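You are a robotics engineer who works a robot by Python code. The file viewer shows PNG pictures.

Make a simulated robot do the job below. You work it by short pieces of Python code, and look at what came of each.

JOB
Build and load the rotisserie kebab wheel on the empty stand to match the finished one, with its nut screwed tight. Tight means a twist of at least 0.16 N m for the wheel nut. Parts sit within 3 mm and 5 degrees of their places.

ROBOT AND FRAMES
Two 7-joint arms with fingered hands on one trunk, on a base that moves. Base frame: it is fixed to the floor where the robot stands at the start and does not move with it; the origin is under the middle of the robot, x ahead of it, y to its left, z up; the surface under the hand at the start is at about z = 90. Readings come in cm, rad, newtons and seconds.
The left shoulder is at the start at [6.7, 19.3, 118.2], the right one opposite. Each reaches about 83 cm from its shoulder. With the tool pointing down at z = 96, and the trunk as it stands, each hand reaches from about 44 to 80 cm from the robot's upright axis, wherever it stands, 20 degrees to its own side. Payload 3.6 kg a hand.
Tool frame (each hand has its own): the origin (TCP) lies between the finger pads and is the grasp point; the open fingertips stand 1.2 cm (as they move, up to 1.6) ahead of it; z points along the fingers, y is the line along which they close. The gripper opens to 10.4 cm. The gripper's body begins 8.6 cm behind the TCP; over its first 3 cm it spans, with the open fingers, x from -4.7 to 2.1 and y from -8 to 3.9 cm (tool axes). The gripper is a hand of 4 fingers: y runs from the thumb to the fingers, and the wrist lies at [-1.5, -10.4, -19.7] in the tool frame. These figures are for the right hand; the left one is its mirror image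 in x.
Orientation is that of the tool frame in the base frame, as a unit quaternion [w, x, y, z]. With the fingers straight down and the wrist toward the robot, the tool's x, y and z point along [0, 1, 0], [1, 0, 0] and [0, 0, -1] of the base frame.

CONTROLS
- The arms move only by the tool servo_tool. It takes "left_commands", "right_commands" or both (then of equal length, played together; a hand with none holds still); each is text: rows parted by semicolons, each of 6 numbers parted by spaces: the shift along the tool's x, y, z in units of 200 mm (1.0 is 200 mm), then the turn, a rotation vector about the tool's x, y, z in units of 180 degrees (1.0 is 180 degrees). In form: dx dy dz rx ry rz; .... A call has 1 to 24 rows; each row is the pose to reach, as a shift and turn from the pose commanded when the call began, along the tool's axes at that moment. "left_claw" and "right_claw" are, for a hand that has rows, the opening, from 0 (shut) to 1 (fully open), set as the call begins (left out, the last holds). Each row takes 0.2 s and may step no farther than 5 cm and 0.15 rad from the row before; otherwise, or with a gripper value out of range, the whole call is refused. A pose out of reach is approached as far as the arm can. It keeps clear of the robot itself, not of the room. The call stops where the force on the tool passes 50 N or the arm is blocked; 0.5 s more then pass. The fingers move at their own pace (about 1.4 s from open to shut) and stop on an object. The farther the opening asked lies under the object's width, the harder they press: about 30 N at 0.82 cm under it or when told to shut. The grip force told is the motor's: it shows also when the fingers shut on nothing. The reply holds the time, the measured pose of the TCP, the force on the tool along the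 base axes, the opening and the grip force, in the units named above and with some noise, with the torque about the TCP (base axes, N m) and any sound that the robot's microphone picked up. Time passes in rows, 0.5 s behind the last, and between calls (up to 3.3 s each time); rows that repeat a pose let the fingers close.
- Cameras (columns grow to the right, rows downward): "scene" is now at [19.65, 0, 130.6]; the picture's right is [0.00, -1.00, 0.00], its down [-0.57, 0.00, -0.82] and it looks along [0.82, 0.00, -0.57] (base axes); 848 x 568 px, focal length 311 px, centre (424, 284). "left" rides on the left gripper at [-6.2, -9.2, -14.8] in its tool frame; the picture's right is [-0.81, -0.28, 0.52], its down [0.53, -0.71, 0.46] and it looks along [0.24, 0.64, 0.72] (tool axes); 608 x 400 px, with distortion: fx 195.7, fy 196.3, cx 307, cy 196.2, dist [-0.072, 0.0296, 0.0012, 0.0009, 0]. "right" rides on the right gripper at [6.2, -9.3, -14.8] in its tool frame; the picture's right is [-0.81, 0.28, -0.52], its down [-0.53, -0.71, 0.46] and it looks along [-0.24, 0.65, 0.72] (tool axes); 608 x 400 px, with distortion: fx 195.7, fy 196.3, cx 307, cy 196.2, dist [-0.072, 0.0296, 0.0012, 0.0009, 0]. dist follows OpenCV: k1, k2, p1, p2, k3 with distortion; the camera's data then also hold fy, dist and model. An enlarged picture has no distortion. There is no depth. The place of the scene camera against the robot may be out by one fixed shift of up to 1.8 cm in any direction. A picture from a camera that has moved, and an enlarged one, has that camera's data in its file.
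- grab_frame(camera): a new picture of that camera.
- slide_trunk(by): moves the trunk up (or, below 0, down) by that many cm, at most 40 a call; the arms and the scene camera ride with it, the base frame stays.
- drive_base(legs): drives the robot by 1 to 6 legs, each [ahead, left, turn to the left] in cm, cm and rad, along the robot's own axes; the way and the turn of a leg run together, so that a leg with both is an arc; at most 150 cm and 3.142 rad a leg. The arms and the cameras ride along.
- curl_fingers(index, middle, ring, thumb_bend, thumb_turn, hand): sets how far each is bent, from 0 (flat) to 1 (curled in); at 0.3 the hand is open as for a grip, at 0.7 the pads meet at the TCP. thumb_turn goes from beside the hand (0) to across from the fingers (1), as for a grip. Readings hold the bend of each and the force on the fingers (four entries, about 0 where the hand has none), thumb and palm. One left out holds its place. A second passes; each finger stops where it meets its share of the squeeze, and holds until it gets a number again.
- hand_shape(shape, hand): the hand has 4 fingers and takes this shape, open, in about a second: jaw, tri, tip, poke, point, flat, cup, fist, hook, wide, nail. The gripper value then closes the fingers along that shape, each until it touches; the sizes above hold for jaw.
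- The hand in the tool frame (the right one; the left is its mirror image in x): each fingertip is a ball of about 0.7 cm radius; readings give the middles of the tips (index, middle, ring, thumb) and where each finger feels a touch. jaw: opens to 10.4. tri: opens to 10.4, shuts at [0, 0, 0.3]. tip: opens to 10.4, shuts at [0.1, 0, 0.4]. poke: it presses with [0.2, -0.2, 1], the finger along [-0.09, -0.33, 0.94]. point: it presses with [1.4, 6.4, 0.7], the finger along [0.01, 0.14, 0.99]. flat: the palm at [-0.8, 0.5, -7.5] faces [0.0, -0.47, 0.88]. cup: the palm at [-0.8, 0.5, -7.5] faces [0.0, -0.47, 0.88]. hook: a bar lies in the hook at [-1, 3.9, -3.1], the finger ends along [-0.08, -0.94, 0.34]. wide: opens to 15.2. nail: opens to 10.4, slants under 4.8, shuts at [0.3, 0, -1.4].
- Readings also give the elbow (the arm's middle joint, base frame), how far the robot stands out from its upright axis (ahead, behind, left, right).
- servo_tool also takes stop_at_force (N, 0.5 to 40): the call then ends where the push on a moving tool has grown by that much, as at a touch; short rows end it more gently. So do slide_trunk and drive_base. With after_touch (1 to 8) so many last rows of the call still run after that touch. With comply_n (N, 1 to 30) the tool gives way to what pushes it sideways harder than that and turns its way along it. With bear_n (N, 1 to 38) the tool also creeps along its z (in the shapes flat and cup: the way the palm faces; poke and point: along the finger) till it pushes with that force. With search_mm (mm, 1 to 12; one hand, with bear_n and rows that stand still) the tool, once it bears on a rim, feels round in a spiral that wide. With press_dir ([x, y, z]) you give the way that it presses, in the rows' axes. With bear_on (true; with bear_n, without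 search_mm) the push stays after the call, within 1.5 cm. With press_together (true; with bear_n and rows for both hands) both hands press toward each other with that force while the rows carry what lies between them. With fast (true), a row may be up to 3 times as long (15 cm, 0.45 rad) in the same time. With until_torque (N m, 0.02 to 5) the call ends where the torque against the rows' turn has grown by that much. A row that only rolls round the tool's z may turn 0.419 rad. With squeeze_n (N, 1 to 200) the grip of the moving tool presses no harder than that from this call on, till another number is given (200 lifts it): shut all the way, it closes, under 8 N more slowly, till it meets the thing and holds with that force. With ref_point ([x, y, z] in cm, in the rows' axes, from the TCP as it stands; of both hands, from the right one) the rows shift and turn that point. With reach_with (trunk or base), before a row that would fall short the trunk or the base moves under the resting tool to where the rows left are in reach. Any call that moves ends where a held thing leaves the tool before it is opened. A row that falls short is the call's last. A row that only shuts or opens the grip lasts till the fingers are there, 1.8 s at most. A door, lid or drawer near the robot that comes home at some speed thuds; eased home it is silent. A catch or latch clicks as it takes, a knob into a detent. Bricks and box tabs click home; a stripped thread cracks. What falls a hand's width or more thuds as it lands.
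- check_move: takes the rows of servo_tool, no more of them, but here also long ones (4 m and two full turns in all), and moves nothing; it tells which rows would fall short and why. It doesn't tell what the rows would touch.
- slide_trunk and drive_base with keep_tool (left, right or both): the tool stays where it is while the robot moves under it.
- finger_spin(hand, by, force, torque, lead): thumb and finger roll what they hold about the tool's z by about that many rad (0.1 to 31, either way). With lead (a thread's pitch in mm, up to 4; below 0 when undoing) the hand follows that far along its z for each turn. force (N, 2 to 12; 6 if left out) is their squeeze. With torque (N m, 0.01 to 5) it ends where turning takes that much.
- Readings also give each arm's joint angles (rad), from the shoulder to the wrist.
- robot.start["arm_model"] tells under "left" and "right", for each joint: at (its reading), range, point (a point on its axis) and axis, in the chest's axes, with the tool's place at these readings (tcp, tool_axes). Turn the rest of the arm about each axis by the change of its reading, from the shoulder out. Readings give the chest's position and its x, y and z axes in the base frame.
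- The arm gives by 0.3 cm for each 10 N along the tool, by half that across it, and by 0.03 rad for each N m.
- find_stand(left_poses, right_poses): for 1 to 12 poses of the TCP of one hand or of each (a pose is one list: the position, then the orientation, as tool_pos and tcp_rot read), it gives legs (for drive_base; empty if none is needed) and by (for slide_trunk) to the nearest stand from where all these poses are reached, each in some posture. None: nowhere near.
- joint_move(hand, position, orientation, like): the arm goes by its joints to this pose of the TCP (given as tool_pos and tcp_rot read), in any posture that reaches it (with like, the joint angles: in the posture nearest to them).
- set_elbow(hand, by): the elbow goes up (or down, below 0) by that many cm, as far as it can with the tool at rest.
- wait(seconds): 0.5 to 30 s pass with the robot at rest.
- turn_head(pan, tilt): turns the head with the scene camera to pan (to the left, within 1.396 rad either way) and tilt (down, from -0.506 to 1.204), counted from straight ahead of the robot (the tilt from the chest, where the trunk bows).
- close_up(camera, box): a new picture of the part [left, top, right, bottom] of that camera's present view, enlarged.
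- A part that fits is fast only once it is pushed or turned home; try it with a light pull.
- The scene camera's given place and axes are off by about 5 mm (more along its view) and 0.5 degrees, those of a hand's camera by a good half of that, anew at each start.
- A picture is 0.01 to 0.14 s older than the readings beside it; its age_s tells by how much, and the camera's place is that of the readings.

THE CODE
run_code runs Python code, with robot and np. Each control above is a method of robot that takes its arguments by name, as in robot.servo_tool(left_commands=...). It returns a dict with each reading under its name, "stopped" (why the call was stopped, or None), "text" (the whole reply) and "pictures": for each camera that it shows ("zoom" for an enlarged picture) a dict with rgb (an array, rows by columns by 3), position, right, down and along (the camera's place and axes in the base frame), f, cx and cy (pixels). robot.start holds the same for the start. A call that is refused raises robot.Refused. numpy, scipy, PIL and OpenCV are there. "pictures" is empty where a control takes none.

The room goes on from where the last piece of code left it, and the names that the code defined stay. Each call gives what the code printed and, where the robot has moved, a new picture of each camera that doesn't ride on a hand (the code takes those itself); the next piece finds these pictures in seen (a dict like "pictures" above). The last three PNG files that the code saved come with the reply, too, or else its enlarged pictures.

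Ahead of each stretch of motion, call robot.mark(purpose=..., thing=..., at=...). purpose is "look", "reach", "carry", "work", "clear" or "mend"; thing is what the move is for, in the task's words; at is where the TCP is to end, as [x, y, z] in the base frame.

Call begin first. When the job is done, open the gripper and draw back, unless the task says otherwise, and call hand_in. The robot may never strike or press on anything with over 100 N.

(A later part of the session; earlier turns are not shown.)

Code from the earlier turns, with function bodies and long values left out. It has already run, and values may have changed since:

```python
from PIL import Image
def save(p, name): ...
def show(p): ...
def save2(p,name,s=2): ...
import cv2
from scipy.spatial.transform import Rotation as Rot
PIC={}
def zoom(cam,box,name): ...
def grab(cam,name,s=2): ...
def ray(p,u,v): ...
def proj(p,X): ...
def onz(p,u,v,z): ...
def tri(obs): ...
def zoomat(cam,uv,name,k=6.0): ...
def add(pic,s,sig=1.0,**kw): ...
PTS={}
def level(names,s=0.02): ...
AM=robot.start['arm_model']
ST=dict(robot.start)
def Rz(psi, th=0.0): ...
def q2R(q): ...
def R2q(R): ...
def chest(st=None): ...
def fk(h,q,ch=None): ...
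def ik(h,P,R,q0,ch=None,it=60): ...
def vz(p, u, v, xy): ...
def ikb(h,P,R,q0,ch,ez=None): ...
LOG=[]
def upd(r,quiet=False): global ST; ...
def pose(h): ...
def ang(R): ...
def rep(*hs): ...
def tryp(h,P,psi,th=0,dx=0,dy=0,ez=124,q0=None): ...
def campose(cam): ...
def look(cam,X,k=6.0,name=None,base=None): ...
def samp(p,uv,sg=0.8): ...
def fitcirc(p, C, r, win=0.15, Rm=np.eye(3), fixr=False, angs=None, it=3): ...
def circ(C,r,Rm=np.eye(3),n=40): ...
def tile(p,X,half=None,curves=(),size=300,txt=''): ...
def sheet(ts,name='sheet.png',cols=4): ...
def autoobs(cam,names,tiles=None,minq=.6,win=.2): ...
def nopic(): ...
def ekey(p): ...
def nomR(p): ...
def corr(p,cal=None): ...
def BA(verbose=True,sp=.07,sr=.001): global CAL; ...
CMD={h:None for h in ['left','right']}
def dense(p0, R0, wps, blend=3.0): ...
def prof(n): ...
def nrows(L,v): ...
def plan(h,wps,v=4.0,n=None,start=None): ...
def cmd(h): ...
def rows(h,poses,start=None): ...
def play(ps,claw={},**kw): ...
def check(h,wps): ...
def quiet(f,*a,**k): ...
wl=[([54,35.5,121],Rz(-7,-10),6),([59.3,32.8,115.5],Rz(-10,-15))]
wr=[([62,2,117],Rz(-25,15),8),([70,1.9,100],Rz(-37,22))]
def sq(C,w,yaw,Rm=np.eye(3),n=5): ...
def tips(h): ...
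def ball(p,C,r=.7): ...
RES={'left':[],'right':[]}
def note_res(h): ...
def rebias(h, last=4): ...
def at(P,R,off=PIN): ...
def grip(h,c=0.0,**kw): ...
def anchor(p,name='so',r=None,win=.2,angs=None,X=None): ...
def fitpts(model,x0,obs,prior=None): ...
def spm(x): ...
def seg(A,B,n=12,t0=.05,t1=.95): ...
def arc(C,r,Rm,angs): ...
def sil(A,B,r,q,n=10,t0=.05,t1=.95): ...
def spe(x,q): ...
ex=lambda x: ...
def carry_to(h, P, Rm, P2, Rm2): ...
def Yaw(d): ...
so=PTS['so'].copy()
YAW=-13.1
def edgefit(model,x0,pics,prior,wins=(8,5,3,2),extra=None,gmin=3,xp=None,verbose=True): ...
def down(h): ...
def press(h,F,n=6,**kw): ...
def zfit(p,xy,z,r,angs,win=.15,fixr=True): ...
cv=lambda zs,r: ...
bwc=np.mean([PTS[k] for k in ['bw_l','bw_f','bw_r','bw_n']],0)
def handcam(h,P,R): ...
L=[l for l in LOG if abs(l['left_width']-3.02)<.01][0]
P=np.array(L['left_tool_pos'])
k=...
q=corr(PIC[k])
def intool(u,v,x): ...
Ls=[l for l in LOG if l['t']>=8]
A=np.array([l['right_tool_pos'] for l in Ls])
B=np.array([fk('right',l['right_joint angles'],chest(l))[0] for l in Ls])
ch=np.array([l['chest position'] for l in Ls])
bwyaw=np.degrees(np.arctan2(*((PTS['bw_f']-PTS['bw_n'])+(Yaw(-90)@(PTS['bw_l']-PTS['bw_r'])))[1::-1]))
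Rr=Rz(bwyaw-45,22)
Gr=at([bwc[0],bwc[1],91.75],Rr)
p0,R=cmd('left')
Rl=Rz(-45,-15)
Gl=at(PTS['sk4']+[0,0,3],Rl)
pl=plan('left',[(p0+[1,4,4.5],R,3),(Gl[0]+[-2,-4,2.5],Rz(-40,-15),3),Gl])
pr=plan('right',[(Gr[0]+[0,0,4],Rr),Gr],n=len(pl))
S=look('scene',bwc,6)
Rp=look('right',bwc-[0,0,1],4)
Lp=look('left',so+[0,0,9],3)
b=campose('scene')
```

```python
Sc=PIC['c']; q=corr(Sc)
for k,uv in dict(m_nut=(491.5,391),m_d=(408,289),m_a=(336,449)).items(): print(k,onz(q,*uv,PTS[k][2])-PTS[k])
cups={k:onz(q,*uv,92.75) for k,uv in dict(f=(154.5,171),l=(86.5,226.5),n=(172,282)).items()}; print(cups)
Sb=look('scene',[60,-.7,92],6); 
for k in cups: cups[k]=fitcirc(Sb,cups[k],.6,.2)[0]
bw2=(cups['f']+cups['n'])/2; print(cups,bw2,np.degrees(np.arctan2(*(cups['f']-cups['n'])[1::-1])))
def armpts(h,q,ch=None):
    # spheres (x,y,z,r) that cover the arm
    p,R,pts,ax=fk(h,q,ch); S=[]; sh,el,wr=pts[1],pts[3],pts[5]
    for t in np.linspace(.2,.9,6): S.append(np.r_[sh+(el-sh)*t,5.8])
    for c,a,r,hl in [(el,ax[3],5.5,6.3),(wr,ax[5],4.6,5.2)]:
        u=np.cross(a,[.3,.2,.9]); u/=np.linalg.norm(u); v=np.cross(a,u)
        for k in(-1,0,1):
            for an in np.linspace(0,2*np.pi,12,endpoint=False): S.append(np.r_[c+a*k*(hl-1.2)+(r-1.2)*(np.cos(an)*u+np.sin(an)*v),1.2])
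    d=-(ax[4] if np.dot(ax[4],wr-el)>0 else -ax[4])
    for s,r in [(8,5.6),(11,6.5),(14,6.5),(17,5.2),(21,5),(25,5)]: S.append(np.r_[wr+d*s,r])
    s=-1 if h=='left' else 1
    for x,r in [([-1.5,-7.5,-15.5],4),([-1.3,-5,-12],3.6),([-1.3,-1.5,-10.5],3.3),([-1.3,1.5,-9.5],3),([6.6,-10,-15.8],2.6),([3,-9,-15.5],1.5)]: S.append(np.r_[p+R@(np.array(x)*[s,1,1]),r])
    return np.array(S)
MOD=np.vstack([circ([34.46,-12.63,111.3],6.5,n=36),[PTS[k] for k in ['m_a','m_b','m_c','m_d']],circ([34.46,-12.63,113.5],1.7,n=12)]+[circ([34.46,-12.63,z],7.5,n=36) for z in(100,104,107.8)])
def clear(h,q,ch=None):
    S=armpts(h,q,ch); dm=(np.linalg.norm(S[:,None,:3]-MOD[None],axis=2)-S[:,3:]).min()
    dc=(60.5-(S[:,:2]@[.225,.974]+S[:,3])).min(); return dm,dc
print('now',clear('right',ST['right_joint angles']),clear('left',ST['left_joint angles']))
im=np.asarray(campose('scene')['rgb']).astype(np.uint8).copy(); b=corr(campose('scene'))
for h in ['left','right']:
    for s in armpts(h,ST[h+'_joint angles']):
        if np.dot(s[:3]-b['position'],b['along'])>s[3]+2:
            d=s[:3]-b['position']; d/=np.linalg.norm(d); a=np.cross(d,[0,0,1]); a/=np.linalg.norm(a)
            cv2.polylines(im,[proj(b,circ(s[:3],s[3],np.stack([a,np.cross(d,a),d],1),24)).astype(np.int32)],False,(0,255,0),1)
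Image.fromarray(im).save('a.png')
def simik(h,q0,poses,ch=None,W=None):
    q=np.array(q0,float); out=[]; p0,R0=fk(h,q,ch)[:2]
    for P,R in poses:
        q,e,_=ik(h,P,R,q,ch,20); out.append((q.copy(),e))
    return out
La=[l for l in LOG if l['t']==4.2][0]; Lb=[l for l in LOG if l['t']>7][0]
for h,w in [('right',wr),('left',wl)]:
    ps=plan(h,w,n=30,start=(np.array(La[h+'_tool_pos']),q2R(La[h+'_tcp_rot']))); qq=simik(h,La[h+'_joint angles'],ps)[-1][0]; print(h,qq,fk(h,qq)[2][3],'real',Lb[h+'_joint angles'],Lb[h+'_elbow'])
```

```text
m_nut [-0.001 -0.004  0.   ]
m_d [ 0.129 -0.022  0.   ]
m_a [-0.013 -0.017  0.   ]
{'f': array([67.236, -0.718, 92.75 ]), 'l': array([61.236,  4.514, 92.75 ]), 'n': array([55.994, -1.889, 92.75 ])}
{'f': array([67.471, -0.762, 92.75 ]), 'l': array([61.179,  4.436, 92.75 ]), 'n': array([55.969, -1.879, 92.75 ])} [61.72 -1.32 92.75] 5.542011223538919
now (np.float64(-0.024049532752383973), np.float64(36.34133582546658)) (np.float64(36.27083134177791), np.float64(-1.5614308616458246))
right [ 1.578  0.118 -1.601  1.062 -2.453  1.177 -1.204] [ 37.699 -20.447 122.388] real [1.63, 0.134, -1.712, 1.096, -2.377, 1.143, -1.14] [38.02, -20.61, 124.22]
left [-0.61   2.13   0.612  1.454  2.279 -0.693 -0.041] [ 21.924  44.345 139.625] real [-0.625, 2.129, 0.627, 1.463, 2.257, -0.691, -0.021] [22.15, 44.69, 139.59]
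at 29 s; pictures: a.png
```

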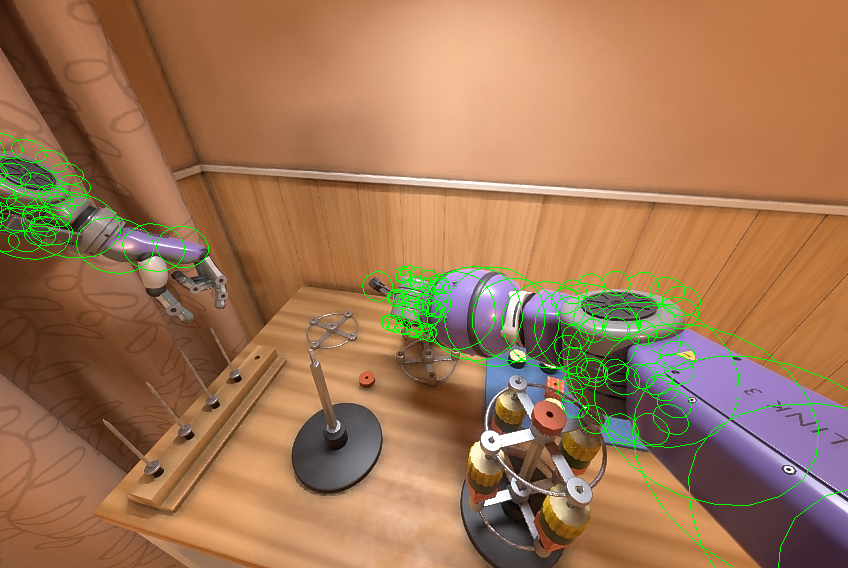

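```python
def elbow_to(h,q,dz):
    P,R,pts,_=fk(h,q); z=pts[3][2]+dz; q=np.array(q,float); rg=np.array(AM[h]['range'])
    for i in range(200):
        p,Rr,pts,ax=fk(h,q); e=z-pts[3][2]
        if abs(e)<.1: break
        J=np.r_[np.cross(ax,p-pts).T/30,ax.T]; n=np.linalg.svd(J)[2][-1]; g=(fk(h,q+1e-3*n)[2][3][2]-pts[3][2])/1e-3
        if abs(g)<.5: break
        q=ik(h,P,R,q+n*np.clip(e/g,-.04,.04),None,10)[0]
    return q
def sim(h,legs,q0=None,start=None,pr=True):
    q=np.array(ST[h+'_joint angles'] if q0 is None else q0,float); st=start or fk(h,q)[:2]; rg=np.array(AM[h]['range'])
    for leg in legs:
        if np.isscalar(leg): q=elbow_to(h,q,leg); print(' elbow',fk(h,q)[2][3].round()) if pr else 0; continue
        ps=plan(h,leg,v=2.5,start=st); out=simik(h,q,ps); q=out[-1][0]; st=ps[-1]; cl=np.array([clear(h,o[0]) for o in out]).min(0)
        mg=np.array([np.minimum(o[0]-rg[:,0],rg[:,1]-o[0]) for o in out]).min(0)
        if pr: print(' ->',st[0].round(1),ang(st[1]).round(),'model %.1f curtain %.1f'%tuple(cl),'err %.3f'%max(o[1] for o in out),'margin j%d %.2f'%(mg.argmin()+1,mg.min()),'el',fk(h,q)[2][3].round(),'q',q.round(2))
    return q
Rr=Rz(50.5,22); H=at([61.6,-1.3,97],Rr); G=at([61.6,-1.3,91.75],Rr); Rp=Rz(YAW+45,22); T1=at([43.7,13.7,115],Rp); T2=at([43.7,13.7,97.3],Rp)
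p0,R0_=pose('right')
for e in [0,4,8]:
    print('elbow',e); sim('right',[[(p0+[0,0,6],R0_)],e,[(H[0]+[2,1,2],Rz(35,22)),H],[G],[(G[0]+[0,0,15],Rr,6),(T1[0]+[6,-5,2],Rp,4),T1],[T2]])
print('left'); Rl=Rz(3,-15); Gl=at(PTS['sk1']+[0,0,3],Rl)
sim('left',[[([50,30.5,112],Rz(-30,-15)),Gl],[at(PTS['sk1']-[0,0,4.5],Rl)]]); nopic()
```

```text
elbow 0
 -> [69.8  1.6 98.4] [-37.  22.   0.] model 0.7 curtain 36.4 err 0.001 margin j5 0.42 el [ 38. -20. 123.] q [ 1.61  0.12 -1.73  1.05 -2.39  1.11 -1.14]
 elbow [ 38. -20. 123.]
 -> [61.7 -1.4 97.3] [50. 22.  0.] model 4.1 curtain 36.6 err 0.360 margin j7 0.02 el [ 34. -35. 122.] q [ 1.54  0.59 -1.58  1.31 -1.54  0.73 -2.98]
 -> [61.7 -1.4 92.1] [50. 22.  0.] model 5.4 curtain 49.2 err 0.502 margin j7 0.02 el [ 33. -35. 120.] q [ 1.45  0.61 -1.55  1.25 -1.68  0.69 -2.98]
 -> [ 43.8  13.6 115.3] [32. 22.  0.] model 7.4 curtain 36.7 err 0.514 margin j7 0.02 el [ 37. -28. 130.] q [ 1.8   0.36 -1.46  1.95 -1.94  1.07 -1.89]
 -> [43.8 13.6 97.6] [32. 22.  0.] model -2.0 curtain 36.7 err 0.001 margin j5 0.49 el [ 36. -28. 119.] q [ 1.47  0.36 -1.67  1.86 -2.37  0.85 -1.84]
elbow 4
 -> [69.8  1.6 98.4] [-37.  22.   0.] model 0.7 curtain 36.4 err 0.001 margin j5 0.42 el [ 38. -20. 123.] q [ 1.61  0.12 -1.73  1.05 -2.39  1.11 -1.14]
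 elbow [ 38. -19. 127.]
 -> [61.7 -1.4 97.3] [50. 22.  0.] model 5.6 curtain 36.6 err 0.431 margin j7 0.02 el [ 33. -36. 123.] q [ 1.57  0.62 -1.63  1.3  -1.51  0.71 -2.98]
 -> [61.7 -1.4 92.1] [50. 22.  0.] model 6.3 curtain 51.8 err 0.381 margin j7 0.02 el [ 34. -34. 122.] q [ 1.57  0.55 -1.78  1.26 -1.52  0.56 -2.98]
 -> [ 43.8  13.6 115.3] [32. 22.  0.] model 7.6 curtain 36.7 err 0.486 margin j7 0.02 el [ 37. -28. 130.] q [ 1.81  0.36 -1.46  1.95 -1.94  1.07 -1.89]
 -> [43.8 13.6 97.6] [32. 22.  0.] model -2.0 curtain 36.7 err 0.001 margin j5 0.49 el [ 36. -28. 119.] q [ 1.48  0.36 -1.67  1.86 -2.37  0.85 -1.84]
elbow 8
 -> [69.8  1.6 98.4] [-37.  22.   0.] model 0.7 curtain 36.4 err 0.001 margin j5 0.42 el [ 38. -20. 123.] q [ 1.61  0.12 -1.73  1.05 -2.39  1.11 -1.14]
 elbow [ 38. -16. 131.]
 -> [61.7 -1.4 97.3] [50. 22.  0.] model 5.6 curtain 36.6 err 0.306 margin j7 0.02 el [ 34. -34. 122.] q [ 1.54  0.56 -1.57  1.32 -1.55  0.73 -2.98]
 -> [61.7 -1.4 92.1] [50. 22.  0.] model 7.8 curtain 51.6 err 0.519 margin j7 0.02 el [ 34. -35. 124.] q [ 1.62  0.6  -1.86  1.26 -1.47  0.54 -2.98]
 -> [ 43.8  13.6 115.3] [32. 22.  0.] model 8.0 curtain 36.7 err 0.515 margin j7 0.02 el [ 37. -28. 131.] q [ 1.83  0.37 -1.49  1.95 -1.93  1.04 -1.87]
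 -> [43.8 13.6 97.6] [32. 22.  0.] model -1.7 curtain 36.7 err 0.001 margin j5 0.49 el [ 36. -28. 120.] q [ 1.5   0.35 -1.7   1.86 -2.37  0.83 -1.81]
left
 -> [ 37.8  37.6 110.6] [  3. -15.   0.] model 36.4 curtain -1.2 err 0.001 margin j4 0.29 el [  2.  46. 115.] q [-0.26  1.01  0.87  2.23  1.36 -1.42  0.37]
 -> [ 37.8  37.6 103.1] [  3. -15.   0.] model 36.8 curtain 5.7 err 0.001 margin j4 0.29 el [ -0.  44. 112.] q [-0.32  0.89  0.72  2.19  1.23 -1.26  0.27]
at 29 s; pictures: none.png
```

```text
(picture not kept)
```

```python
for th in [22,18]:
  Rr=Rz(-39.5,th); H=at([61.6,-1.3,97],Rr); G=at([61.6,-1.3,91.75],Rr); Rp=Rz(YAW+45,th); T1=at([43.7,13.7,115],Rp); T2=at([43.7,13.7,97.3],Rp)
  for e,e2 in [(10,0),(12,5)]:
    print('th',th,'elbow',e); sim('right',[[(p0+[0,0,6],R0_)],e,[H],[G],[(G[0]+[0,0,15],Rr,6),(T1[0]+[6,-5,2],Rz(20,th),4),T1],e2,[T2]])
nopic()
```

```text
th 22 elbow 10
 -> [69.8  1.6 98.4] [-37.  22.   0.] model 0.7 curtain 36.4 err 0.001 margin j5 0.42 el [ 38. -20. 123.] q [ 1.61  0.12 -1.73  1.05 -2.39  1.11 -1.14]
 elbow [ 38. -14. 132.]
 -> [61.5 -1.4 97.3] [-40.  22.   0.] model 5.9 curtain 37.0 err 0.001 margin j3 0.02 el [ 37. -18. 137.] q [ 2.11 -0.01 -2.55  1.56 -2.1   0.84 -0.37]
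 -> [61.5 -1.4 92.1] [-40.  22.   0.] model 2.5 curtain 40.8 err 0.001 margin j3 0.02 el [ 38. -18. 132.] q [ 1.96 -0.01 -2.55  1.46 -2.21  0.86 -0.33]
 -> [ 43.8  13.6 115.3] [32. 22.  0.] model 3.0 curtain 36.7 err 0.001 margin j3 0.02 el [ 30. -21. 150.] q [ 2.58  0.11 -2.3   1.95 -1.66  0.22 -1.57]
 elbow [ 30. -21. 150.]
 -> [43.8 13.6 97.6] [32. 22.  0.] model 2.6 curtain 36.7 err 0.001 margin j3 0.27 el [ 38. -23. 132.] q [ 1.94  0.18 -2.2   1.86 -2.52  0.5  -1.2 ]
th 22 elbow 12
 -> [69.8  1.6 98.4] [-37.  22.   0.] model 0.7 curtain 36.4 err 0.001 margin j5 0.42 el [ 38. -20. 123.] q [ 1.61  0.12 -1.73  1.05 -2.39  1.11 -1.14]
 elbow [ 38. -14. 132.]
 -> [61.5 -1.4 97.3] [-40.  22.   0.] model 5.9 curtain 37.0 err 0.001 margin j3 0.02 el [ 37. -18. 137.] q [ 2.11 -0.01 -2.55  1.56 -2.1   0.84 -0.37]
 -> [61.5 -1.4 92.1] [-40.  22.   0.] model 2.5 curtain 40.8 err 0.001 margin j3 0.02 el [ 38. -18. 132.] q [ 1.96 -0.01 -2.55  1.46 -2.21  0.86 -0.33]
 -> [ 43.8  13.6 115.3] [32. 22.  0.] model 3.0 curtain 36.7 err 0.001 margin j3 0.02 el [ 30. -21. 150.] q [ 2.58  0.11 -2.3   1.95 -1.66  0.22 -1.57]
 elbow [ 27. -17. 153.]
 -> [43.8 13.6 97.6] [32. 22.  0.] model 2.6 curtain 36.7 err 0.001 margin j3 0.16 el [ 38. -23. 133.] q [ 1.96  0.17 -2.22  1.86 -2.54  0.49 -1.16]
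th 18 elbow 10
 -> [69.8  1.6 98.4] [-37.  22.   0.] model 0.7 curtain 36.4 err 0.001 margin j5 0.42 el [ 38. -20. 123.] q [ 1.61  0.12 -1.73  1.05 -2.39  1.11 -1.14]
 elbow [ 38. -14. 132.]
 -> [61.5 -1.4 97.4] [-40.  18.   0.] model 7.0 curtain 36.8 err 0.001 margin j3 0.02 el [ 37. -17. 137.] q [ 2.11 -0.04 -2.55  1.51 -1.98  0.85 -0.5 ]
 -> [61.5 -1.4 92.1] [-40.  18.   0.] model 3.4 curtain 39.7 err 0.001 margin j3 0.02 el [ 38. -17. 132.] q [ 1.96 -0.04 -2.54  1.41 -2.09  0.86 -0.46]
 -> [ 43.8  13.6 115.4] [32. 18.  0.] model 3.8 curtain 36.3 err 0.001 margin j3 0.03 el [ 31. -22. 149.] q [ 2.52  0.14 -2.19  1.95 -1.68  0.39 -1.62]
 elbow [ 31. -22. 149.]
 -> [43.8 13.6 97.7] [32. 18.  0.] model 3.6 curtain 36.3 err 0.001 margin j3 0.35 el [ 38. -22. 133.] q [ 1.97  0.14 -2.21  1.87 -2.49  0.56 -1.21]
th 18 elbow 12
 -> [69.8  1.6 98.4] [-37.  22.   0.] model 0.7 curtain 36.4 err 0.001 margin j5 0.42 el [ 38. -20. 123.] q [ 1.61  0.12 -1.73  1.05 -2.39  1.11 -1.14]
 elbow [ 38. -14. 132.]
 -> [61.5 -1.4 97.4] [-40.  18.   0.] model 7.0 curtain 36.8 err 0.001 margin j3 0.02 el [ 37. -17. 137.] q [ 2.11 -0.04 -2.55  1.51 -1.98  0.85 -0.5 ]
 -> [61.5 -1.4 92.1] [-40.  18.   0.] model 3.4 curtain 39.7 err 0.001 margin j3 0.02 el [ 38. -17. 132.] q [ 1.96 -0.04 -2.54  1.41 -2.09  0.86 -0.46]
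 -> [ 43.8  13.6 115.4] [32. 18.  0.] model 3.8 curtain 36.3 err 0.001 margin j3 0.03 el [ 31. -22. 149.] q [ 2.52  0.14 -2.19  1.95 -1.68  0.39 -1.62]
 elbow [ 26. -15. 154.]
 -> [43.8 13.6 97.7] [32. 18.  0.] model 3.7 curtain 35.0 err 0.345 margin j3 0.02 el [ 35. -14. 141.] q [ 2.27 -0.14 -2.55  1.8  -0.03 -0.22 -2.98]
at 29 s; pictures: none.png
```

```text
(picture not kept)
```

```python
RES['left']=[]; RES['right']=[]
Rr=Rz(-39.5,22); H=at([61.6,-1.3,96],Rr)
robot.mark(purpose='mend',thing='bottom wheel',at=H[0].tolist())
p0,R=cmd('right'); pl=plan('left',[([50,30.5,112],Rz(-30,-15)),Gl],v=3.5); pr=plan('right',[(p0+[0,0,6.3],R)],n=6)
play({'left':pl,'right':pr}); note_res('left'); note_res('right'); print(ST['chest position'])
r=upd(robot.set_elbow(hand='right',by=8)); rep('right'); print([l for l in r['text'].split('\n') if not l.startswith(('left_','right_'))])
print(clear('right',ST['right_joint angles']),clear('left',ST['left_joint angles']))
sim('right',[[H],[at([61.6,-1.3,91.75],Rr)]]); nopic()
```

```text
l at [ 37.99  37.58 110.86] err [0.145 0.02  0.282] rot err [0.  0.6 0.4] F [-0.1, -0.6, 0.6] w 2.85 g 0.0 el [  2.  47. 116.] q [-0.27  1.02  0.88  2.24  1.36 -1.42  0.41]
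r at [69.93  1.85 98.58] err [0.069 0.115 0.187] rot err [ 0.  -0.  -0.1] F [0.4, -0.1, -0.2] w 4.32 g 0.0 el [ 38. -20. 123.] q [ 1.61  0.13 -1.73  1.08 -2.4   1.12 -1.12]
["left joints allow a turn about the tool's z of: [2.269, -3.142]", "right joints allow a turn about the tool's z of: [0.524, -1.92]", 'the left forearm leant on something, up to 27 N']
[5.44, -0.06, 129.61]
right pos [69.94  1.9  98.54] psi,th,rx [-37.1  21.9   0. ] F [1.1, -0.2, 0.2] M [0.02, 0.03, 0.01] w 4.32 g 0.1 q [ 1.9  -0.01 -2.32  1.08 -1.97  0.83 -0.88] el [38.61, -16.66, 130.55]
t 33.9 chest [5.46, -0.08, 129.59]
['t: 33.9', 'trunk travel left (down, up): [-51.4, 2.2]', 'robot x, y, heading: [5.12, -0.0, -0.002]', 'stands out: [68.9, 26.0, 53.9, 26.0]', 'chest position: [5.46, -0.08, 129.59]', 'chest axes: [[0.9767, 0.0001, -0.2145], [-0.0001, 1.0, 0.0001], [0.2145, -0.0001, 0.9767]]', 'head pan, tilt: [0.0, 0.606]']
(np.float64(8.633525890016275), np.float64(36.261460262482295)) (np.float64(37.20854563878423), np.float64(5.262000890738506))
 -> [61.5 -1.4 96.3] [-40.  22.   0.] model 4.9 curtain 36.9 err 0.001 margin j3 0.17 el [ 38. -21. 134.] q [ 2.    0.11 -2.39  1.56 -2.22  0.97 -0.45]
 -> [61.5 -1.4 92.1] [-40.  22.   0.] model 1.8 curtain 40.8 err 0.000 margin j3 0.15 el [ 39. -20. 130.] q [ 1.89  0.08 -2.42  1.48 -2.29  0.95 -0.41]
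at 34 s; pictures: scene, none.png
```

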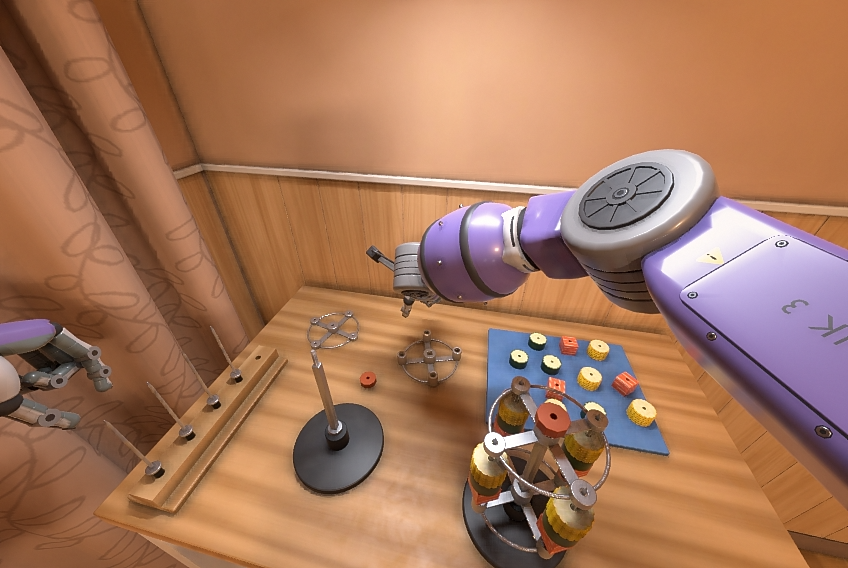

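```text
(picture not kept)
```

```python
RW=5.78
def pose6(x): return Rot.from_rotvec(np.radians([x[3],x[4],0])).as_matrix()@Yaw(x[5])
def bwm(x,q,hub=True):
    # origin: hub's underside; cups' mouths at 2.44, hub top at 2.12
    Rm=pose6(x); o=x[:3]; E=[]
    for a in np.radians([0,90,180,270]):
        c=o+Rm@[RW*np.cos(a),RW*np.sin(a),0]; E+=[arc(c+Rm[:,2]*2.44,x[6],Rm,np.arange(0,360,20)),sil(c+Rm[:,2]*.6,c+Rm[:,2]*2.3,x[7],q,4)]
    if hub: E+=[arc(o+Rm[:,2]*2.12,1.3,Rm,np.arange(0,360,20)),sil(o+Rm[:,2]*.6,o+Rm[:,2]*2,1.33,q,4)]
    return np.vstack(E)
Sb=look('scene',[61.6,-1.3,92],6); 
xw=edgefit(bwm,[61.6,-1.3,90.31,0,0,6,.6,.88],[Sb],[.5,.5,.01,.01,.01,4,.02,.04],wins=(8,6,3,2))
Rr=Rz(xw[5]-45,22); H=at([xw[0],xw[1],95],Rr); G=at([xw[0],xw[1],91.75],Rr)
RES['right'].append(pose('right')[0]-CMD['right'][0]); rebias('right')
robot.mark(purpose='reach',thing='bottom wheel',at=G[0].tolist())
play({'right':plan('right',[(H[0]+[.5,.2,2.5],Rr,2),H],v=2.5)}); note_res('right')
print(clear('right',ST['right_joint angles'])); sim('right',[[G]])
Sb2=look('scene',[61.6,-1.3,93],6); Lb=look('left',[61.6,-1.3,93],6); Lm=look('left',[42,-8,113],3)
sheet([tile(Sb,xw[:3]+[0,0,1],7.5,[bwm(xw,corr(Sb))[:,:3]],450),tile(Lb,xw[:3]+[0,0,3],7.5,[bwm(xw,corr(Lb))[:,:3],tips('right')],450),tile(Lm,[42,-8,113],14,[],450)])
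```

```text
edgefit [61.722 -1.326 90.31   0.     0.     5.474  0.614  0.929] sd [0.014 0.007 0.01  0.01  0.01  0.089 0.007 0.012] inl ['117/130']
bias right [0.074 0.14  0.167]
r at [61.54 -1.5  95.28] err [-0.094 -0.067 -0.063] rot err [-0.1  0.1  0.2] F [0.0, -0.2, -0.2] w 4.32 g 0.1 el [ 38. -24. 128.] q [ 1.81  0.23 -2.15  1.54 -2.36  1.12 -0.61]
["right joints allow a turn about the tool's z of: [1.571, -0.698]"]
(np.float64(2.3091475235500916), np.float64(40.90630093989364))
 -> [61.6 -1.4 92.1] [-40.  22.   0.] model 0.2 curtain 40.8 err 0.001 margin j3 0.40 el [ 38. -23. 126.] q [ 1.74  0.21 -2.17  1.47 -2.41  1.09 -0.58]
at 36 s; pictures: scene, sheet.png
```

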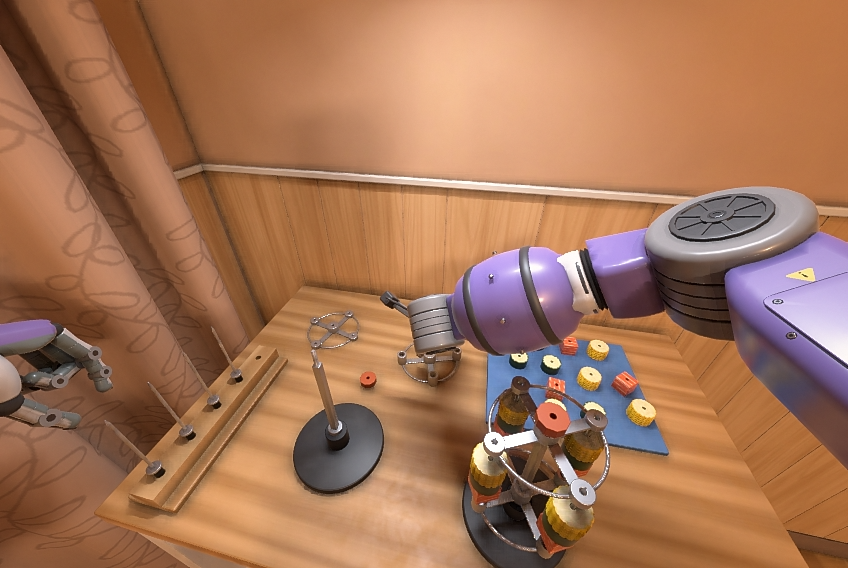

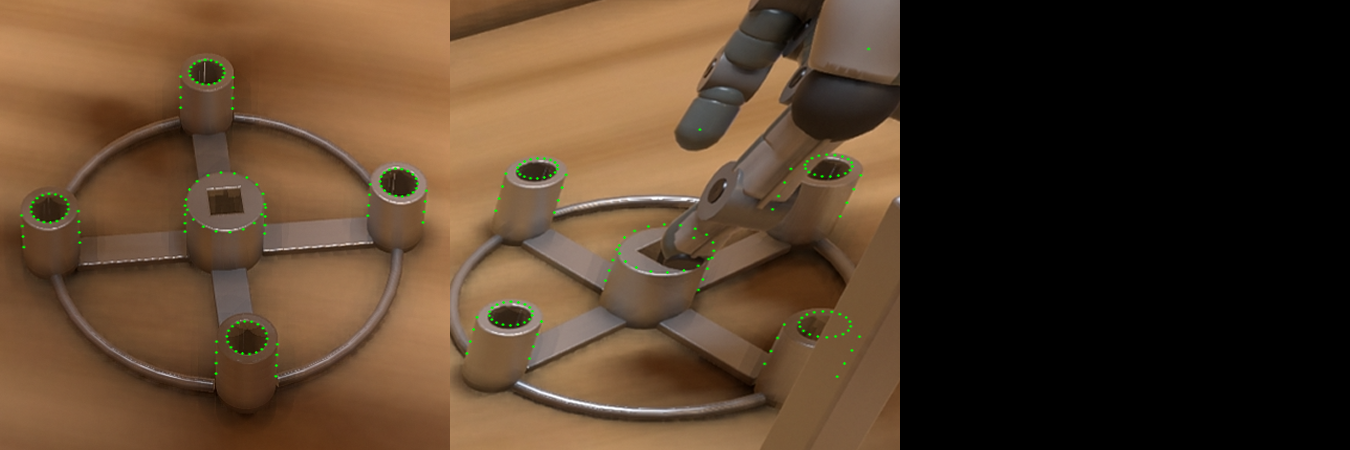

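```python
r=upd(robot.set_elbow(hand='right',by=7)); rep('right'); note_res('right'); rebias('right',2)
print(clear('right',ST['right_joint angles'])); sim('right',[[G]])
play({'right':plan('right',[G],v=1.6)}); note_res('right'); print(clear('right',ST['right_joint angles']))
Lb=look('left',[61.6,-1.3,92],6); Rb=look('right',[61.6,-1.3,92],3)
sheet([tile(Lb,xw[:3]+[0,0,2],5,[bwm(xw,corr(Lb))[:,:3],tips('right')],500),tile(Rb,xw[:3]+[0,0,2],4,[bwm(xw,corr(Rb))[:,:3],tips('right')],500)])
```

```text
right pos [61.52 -1.49 95.25] psi,th,rx [-39.4  22.    0.2] F [-0.5, -0.2, -0.2] M [-0.05, 0.0, 0.03] w 4.32 g 0.0 q [ 2.05 -0.   -2.55  1.54 -2.17  0.84 -0.34] el [38.12, -17.3, 135.14]
t 36.9 chest [5.42, -0.09, 129.65]
bias right [-0.104 -0.062 -0.078]
(np.float64(4.862191980543772), np.float64(40.90990422764122))
 -> [61.6 -1.4 92.1] [-40.  22.   0.] model 2.7 curtain 40.8 err 0.001 margin j3 0.02 el [ 39. -18. 132.] q [ 1.95 -0.01 -2.55  1.47 -2.22  0.86 -0.32]
r at [61.69 -1.43 92.07] err [ 0.056  0.003 -0.023] rot err [-0.1  0.1  0.2] F [0.3, 0.7, 0.7] w 4.32 g 0.1 el [ 38. -19. 131.] q [ 1.91  0.05 -2.47  1.47 -2.26  0.91 -0.39]
["right joints allow a turn about the tool's z of: [1.571, -0.524]"]
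(np.float64(2.2019964791772626), np.float64(40.76202395404815))
at 38 s; pictures: scene, sheet.png
```

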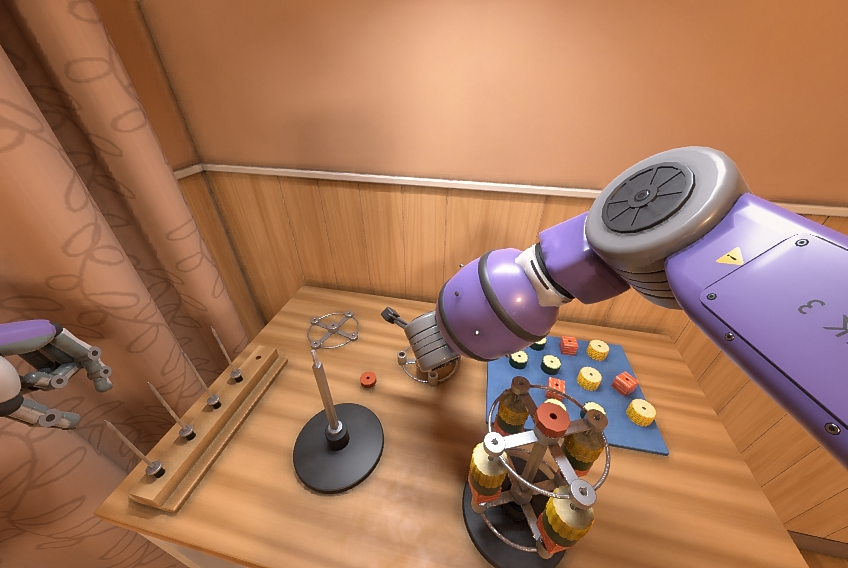

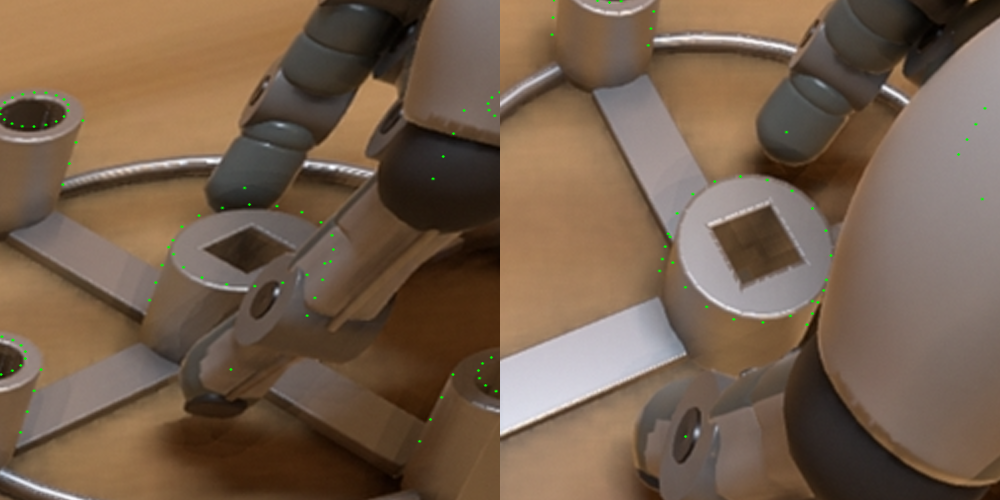

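```python
grip('right',0.0,squeeze_n=22)
p0,R=cmd('right'); Rp=Rz(YAW+45,22); T1=at([so[0],so[1],115.5],Rp)
robot.mark(purpose='carry',thing='bottom wheel',at=T1[0].tolist())
play({'right':plan('right',[(p0+[0,0,6],R)],v=2.5)}); note_res('right'); print(ST['right_moment'],ST['right_fingertips'])
Lb=look('left',[61.6,-1.3,98],6); Rb=look('right',[61.6,-1.3,98],1.8)
x0=xw.copy(); x0[2]+=6
xw1=edgefit(bwm,x0,[Lb,Rb],[.3,.3,.3,5,5,5,.005,.005],wins=(14,10,6,3,2))
sheet([tile(Lb,xw1[:3]+[0,0,2],7.5,[bwm(xw1,corr(Lb))[:,:3]],500),tile(Rb,xw1[:3]+[0,0,2],8,[bwm(xw1,corr(Rb))[:,:3]],500)])
```

```text
r at [61.67 -1.42 92.04] err [ 0.036  0.013 -0.053] rot err [-0.   0.2  0.2] F [-0.4, 0.0, -0.2] w 1.94 g 21.8 el [ 38. -19. 131.] q [ 1.91  0.05 -2.47  1.47 -2.26  0.91 -0.38]
["right joints allow a turn about the tool's z of: [1.571, -0.524]"]
tips [[0.15, 1.69, 0.5], [-0.8, -0.42, -5.23], [-2.56, -0.68, -6.14], [0.04, -1.73, 0.28]] ff [19.6, 0.0, 0.0, 0.0, 19.8, 0.0]
r at [61.61 -1.45 97.95] err [-0.024 -0.017 -0.143] rot err [-0.1  0.1  0.2] F [0.6, 0.8, -0.5] w 1.95 g 22.3 el [ 38. -23. 132.] q [ 1.95  0.2  -2.25  1.58 -2.25  1.07 -0.57]
["right joints allow a turn about the tool's z of: [1.745, -0.698]"]
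[-0.01, 0.02, 0.01] [[0.15, 1.69, 0.5], [-0.8, -0.27, -5.79], [-2.46, -0.38, -6.63], [0.04, -1.73, 0.28]]
edgefit [61.747 -1.424 96.054 -0.108 -0.943  9.999  0.613  0.93 ] sd [0.017 0.017 0.016 0.166 0.137 0.111 0.004 0.005] inl ['92/130', '74/130']
at 41 s; pictures: scene, sheet.png
```

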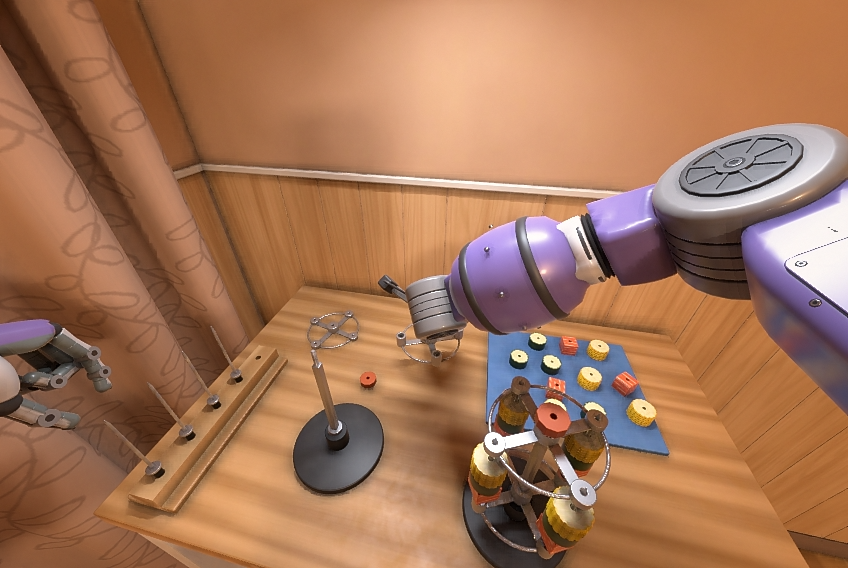

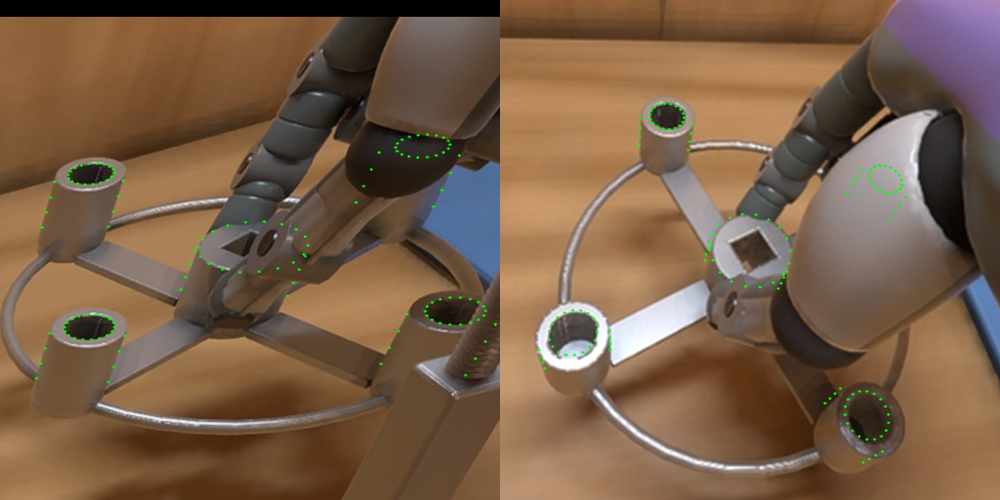

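```python
def spe2(x,q):
    # standing spindle: origin at collar top; x = ox,oy,oz,rx,ry,yaw
    Rm=pose6(x); o=x[:3]; w=.465; cs=[o+Rm@[a*w,b*w,0] for a,b in[(1,1),(-1,1),(-1,-1),(1,-1)]]
    v=o-q['position']; s=np.cross(v,Rm[:,2]); k=np.argsort([np.dot(c-o,s) for c in cs]); z=Rm[:,2]
    E=[seg(cs[i]+z*1,cs[i]+z*14.2,24) for i in(k[0],k[-1])]+[sil(o+z*14.8,o+z*16.4,.29,q,5),arc(o+z*x[6],.2,Rm,np.arange(0,360,30))]
    a0=np.degrees(np.arctan2(-v[1],-v[0]))-x[5]; E.append(arc(o,1.07,Rm,a0+np.arange(-100,101,10)))
    return np.vstack(E)
S1=look('scene',so+[0,0,4],6); S2=look('scene',so+[0,0,15],6); L1=look('left',so+[0,0,4],5); L2=look('left',so+[0,0,15],5); anchor(S1); anchor(L1)
xsp=edgefit(spe2,[so[0],so[1],95.82,0,0,YAW,16.8],[S1,S2,L1,L2],[.05,.05,.02,2,2,3,.2],wins=(14,10,6,3,2))
tip=xsp[:3]+pose6(xsp)[:,2]*xsp[6]; print('tip',tip)
sheet([tile(p,X,3.2,[spe2(xsp,corr(p))[:,:3]],350) for p,X in[(S1,so+[0,0,2]),(S2,so+[0,0,16]),(L1,so+[0,0,2]),(L2,so+[0,0,16])]])
T1=carry_to('right',xw1[:3],pose6(xw1),tip+[0,0,.9],Yaw(xsp[5]+90)); print(T1[0],ang(T1[1]))
p0,R=cmd('right'); W=[(p0+[-1,.5,13],R,6),(T1[0]+[5,-4,2.5],Rz(15,22),4),T1]; sim('right',[W,[(T1[0]-[0,0,17.5],T1[1])]])
```

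```text
anchor scene [-0.011  0.001 -0.006] q 0.61
anchor left [ 0.045 -0.049  0.053] q 0.79
edgefit [ 43.673  13.666  95.82    0.08   -0.032 -12.816  16.798] sd [0.009 0.007 0.014 0.039 0.047 2.219 0.018] inl ['66/91', '54/91', '53/91', '43/91']
tip [ 43.664  13.643 112.618]
[ 43.645  13.565 115.559] [27.656 21.482  0.787]
 -> [ 43.6  13.6 115.6] [28. 21.  1.] model 5.6 curtain 37.0 err 0.001 margin j3 0.32 el [ 35. -26. 143.] q [ 2.3   0.29 -1.96  1.99 -1.82  0.66 -1.56]
 -> [43.6 13.6 98.1] [28. 21.  1.] model 2.6 curtain 37.0 err 0.001 margin j5 0.39 el [ 38. -24. 130.] q [ 1.85  0.24 -2.08  1.9  -2.47  0.67 -1.28]
at 41 s; pictures: sheet.png
```

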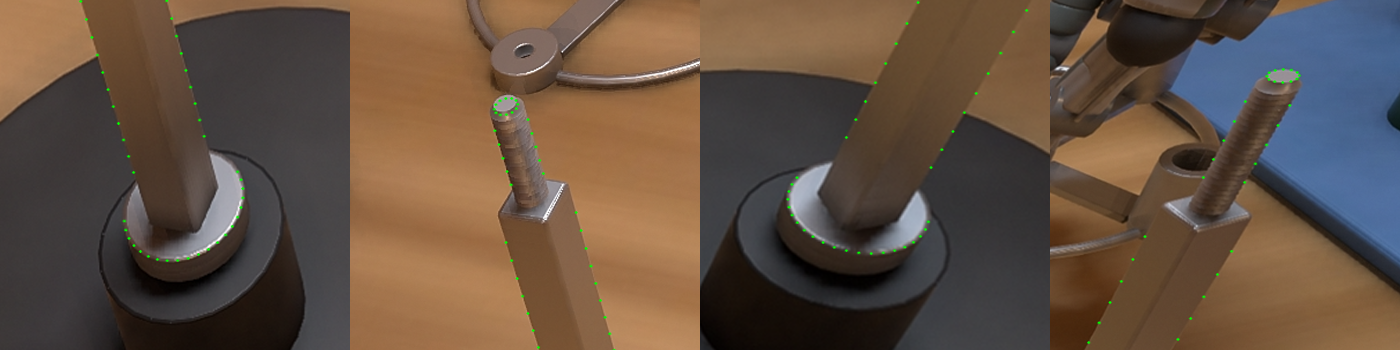

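```python
YAW=-13.0
play({'right':plan('right',W,v=4)}); note_res('right'); print(clear('right',ST['right_joint angles']))
def wheelviews(X):
    return [look('scene',X+[0,0,1],4.2),look('left',X+[0,0,1],3.2),look('right',X+[0,0,1],1.8)]
X=tip+[0,0,.9]; V=wheelviews(X)
xw2=edgefit(bwm,np.r_[X,0,0,YAW+90,xw[6:]],V[:2],[.3,.3,.3,3,3,3,.005,.005],wins=(12,8,5,3,2)); print(xw2[:3]-tip)
sheet([tile(p,xw2[:3]+[0,0,1],7.8,[bwm(xw2,corr(p))[:,:3]],480) for p in V])
```

```text
r at [ 43.8   13.46 115.61] err [ 0.155 -0.105  0.051] rot err [-0.1  0.  -0. ] F [0.0, -0.4, -2.5] w 1.88 g 21.9 el [ 35. -26. 142.] q [ 2.24  0.32 -1.91  1.99 -1.84  0.71 -1.6 ]
["right joints allow a turn about the tool's z of: [6.283, -0.349]"]
(np.float64(16.7970270142392), np.float64(37.12252331067855))
edgefit [ 43.565  13.543 113.559  -1.209   0.851  76.43    0.613   0.928] sd [0.012 0.013 0.011 0.176 0.137 0.13  0.005 0.005] inl ['29/130', '32/130']
[-0.099 -0.1    0.941]
at 44 s; pictures: scene, sheet.png
```

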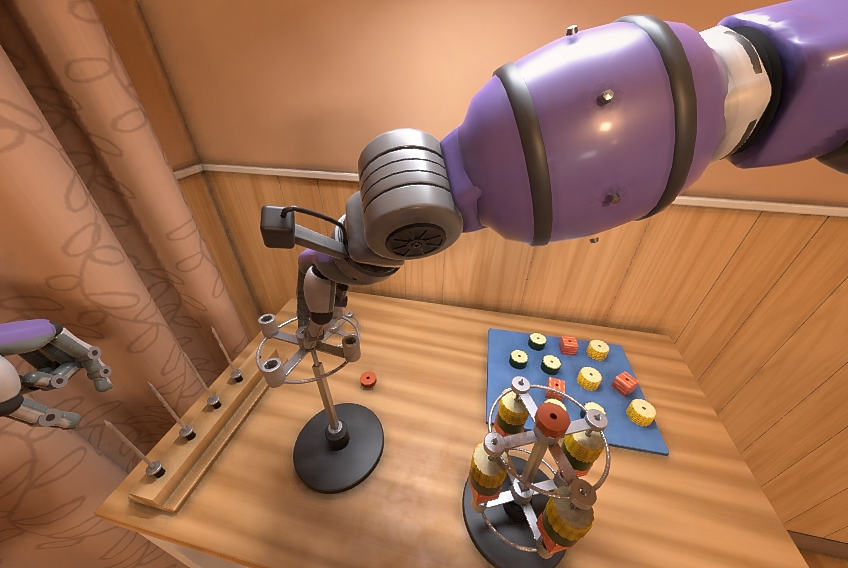

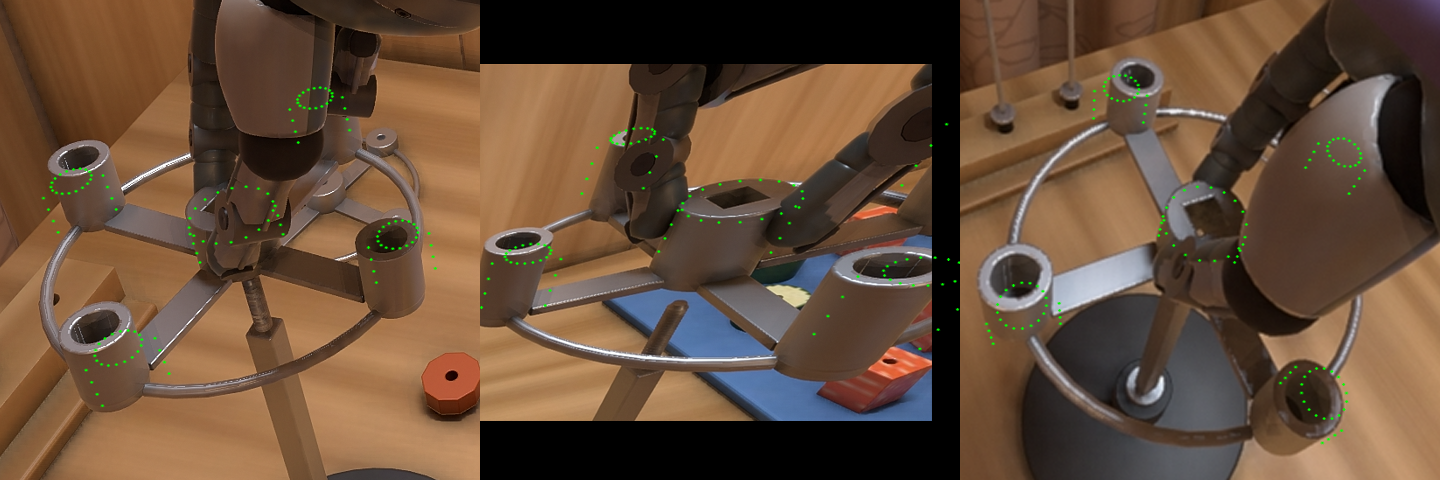

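```python
print(ST['right_fingertips'],ST['right_finger forces'])
def score(): return sum(int(s.split('/')[0]) for s in edgefit.inl)
def multi(model,x0s,pics,prior,wins=(12,8,5,3,2),**k):
    best=None
    for x0 in x0s:
        x=edgefit(model,x0,pics,prior,wins=wins,verbose=False,**k); s=score()
        if best is None or s>best[0]: best=(s,x)
    return edgefit(model,best[1],pics,prior,wins=(3,2),**k)
xw2=multi(bwm,[np.r_[X,0,0,y,xw[6:]] for y in (68,71,74)],V,[.3,.3,.3,4,4,4,.005,.005]); print(xw2[:3]-tip)
sheet([tile(p,xw2[:3]+[0,0,1],7.8,[bwm(xw2,corr(p))[:,:3]],480) for p in V])
```

```text
[[0.15, 1.69, 0.5], [-0.8, -0.27, -5.79], [-2.46, -0.38, -6.63], [0.31, -1.7, 0.29]] [20.0, 0.0, 0.1, 0.0, 19.8, 0.0]
edgefit [ 43.607  13.679 113.647   0.215   2.549  70.792   0.616   0.935] sd [0.007 0.007 0.008 0.119 0.087 0.068 0.004 0.004] inl ['65/130', '76/130', '90/130']
[-0.057  0.036  1.028]
at 44 s; pictures: sheet.png
```

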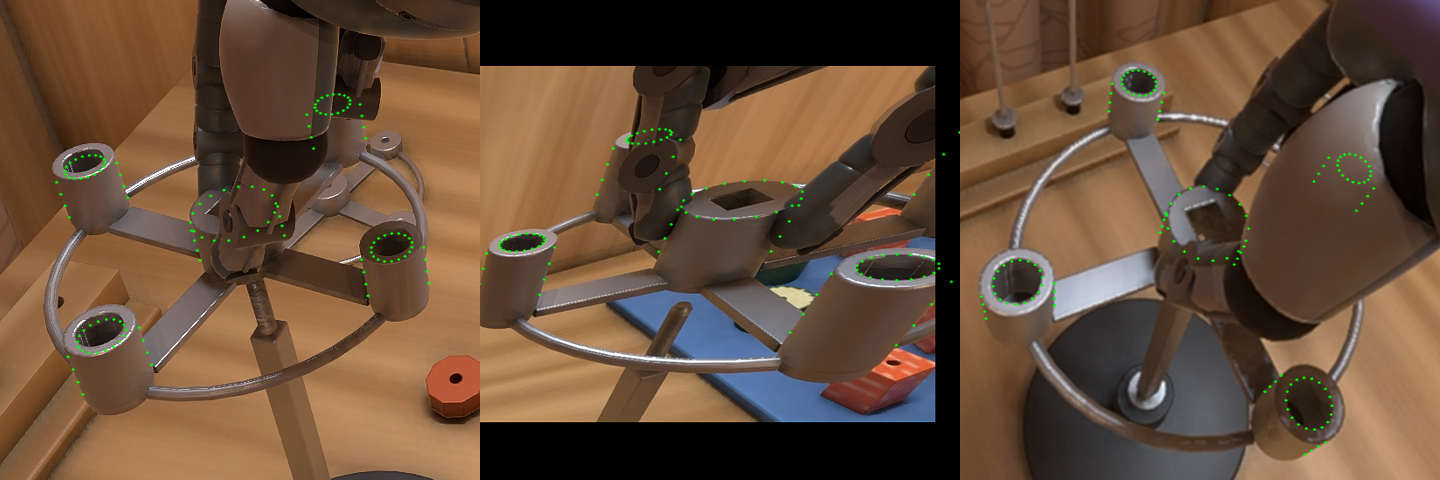

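```python
G=carry_to('right',xw2[:3],pose6(xw2),[tip[0],tip[1],110.6],Yaw(YAW+90)); print(G[0],ang(G[1]))
robot.mark(purpose='work',thing='bottom wheel',at=(G[0]-[0,0,14.8]).tolist())
play({'right':plan('right',[(G[0]+[0,0,2.3],G[1],.4),G],v=1.2)},stop_at_force=4); note_res('right'); print(ST['right_fingertips'])
X=np.r_[tip[:2],110.6]; V=wheelviews(X)
xw3=multi(bwm,[np.r_[X,0,0,y,xw[6:]] for y in (74,77,80)],V,[.3,.3,.3,4,4,4,.005,.005]); print(xw3[:3]-X)
sheet([tile(p,xw3[:3]+[0,0,1],h,[bwm(xw3,corr(p))[:,:3]],480) for p,h in zip(V,(7.8,5,3))])
```

```text
[ 43.629  13.532 112.513] [33.87  20.108 -1.348]
r at [ 43.59  13.42 112.45] err [-0.039 -0.112 -0.063] rot err [ 0.1  0.3 -0.2] F [0.3, 1.1, -1.4] w 1.85 g 22.1 el [ 36. -27. 140.] q [ 2.17  0.32 -1.94  1.99 -1.94  0.64 -1.66]
["right joints allow a turn about the tool's z of: [6.283, -0.349]"]
[[-0.08, 1.74, 0.41], [-0.8, -0.27, -5.79], [-2.46, -0.38, -6.63], [0.24, -1.76, 0.28]]
edgefit [ 43.624  13.518 110.487  -1.09    0.149  73.994   0.614   0.934] sd [0.008 0.007 0.009 0.125 0.118 0.075 0.004 0.004] inl ['54/130', '86/130', '68/130']
[-0.04  -0.124 -0.113]
at 47 s; pictures: scene, sheet.png
```

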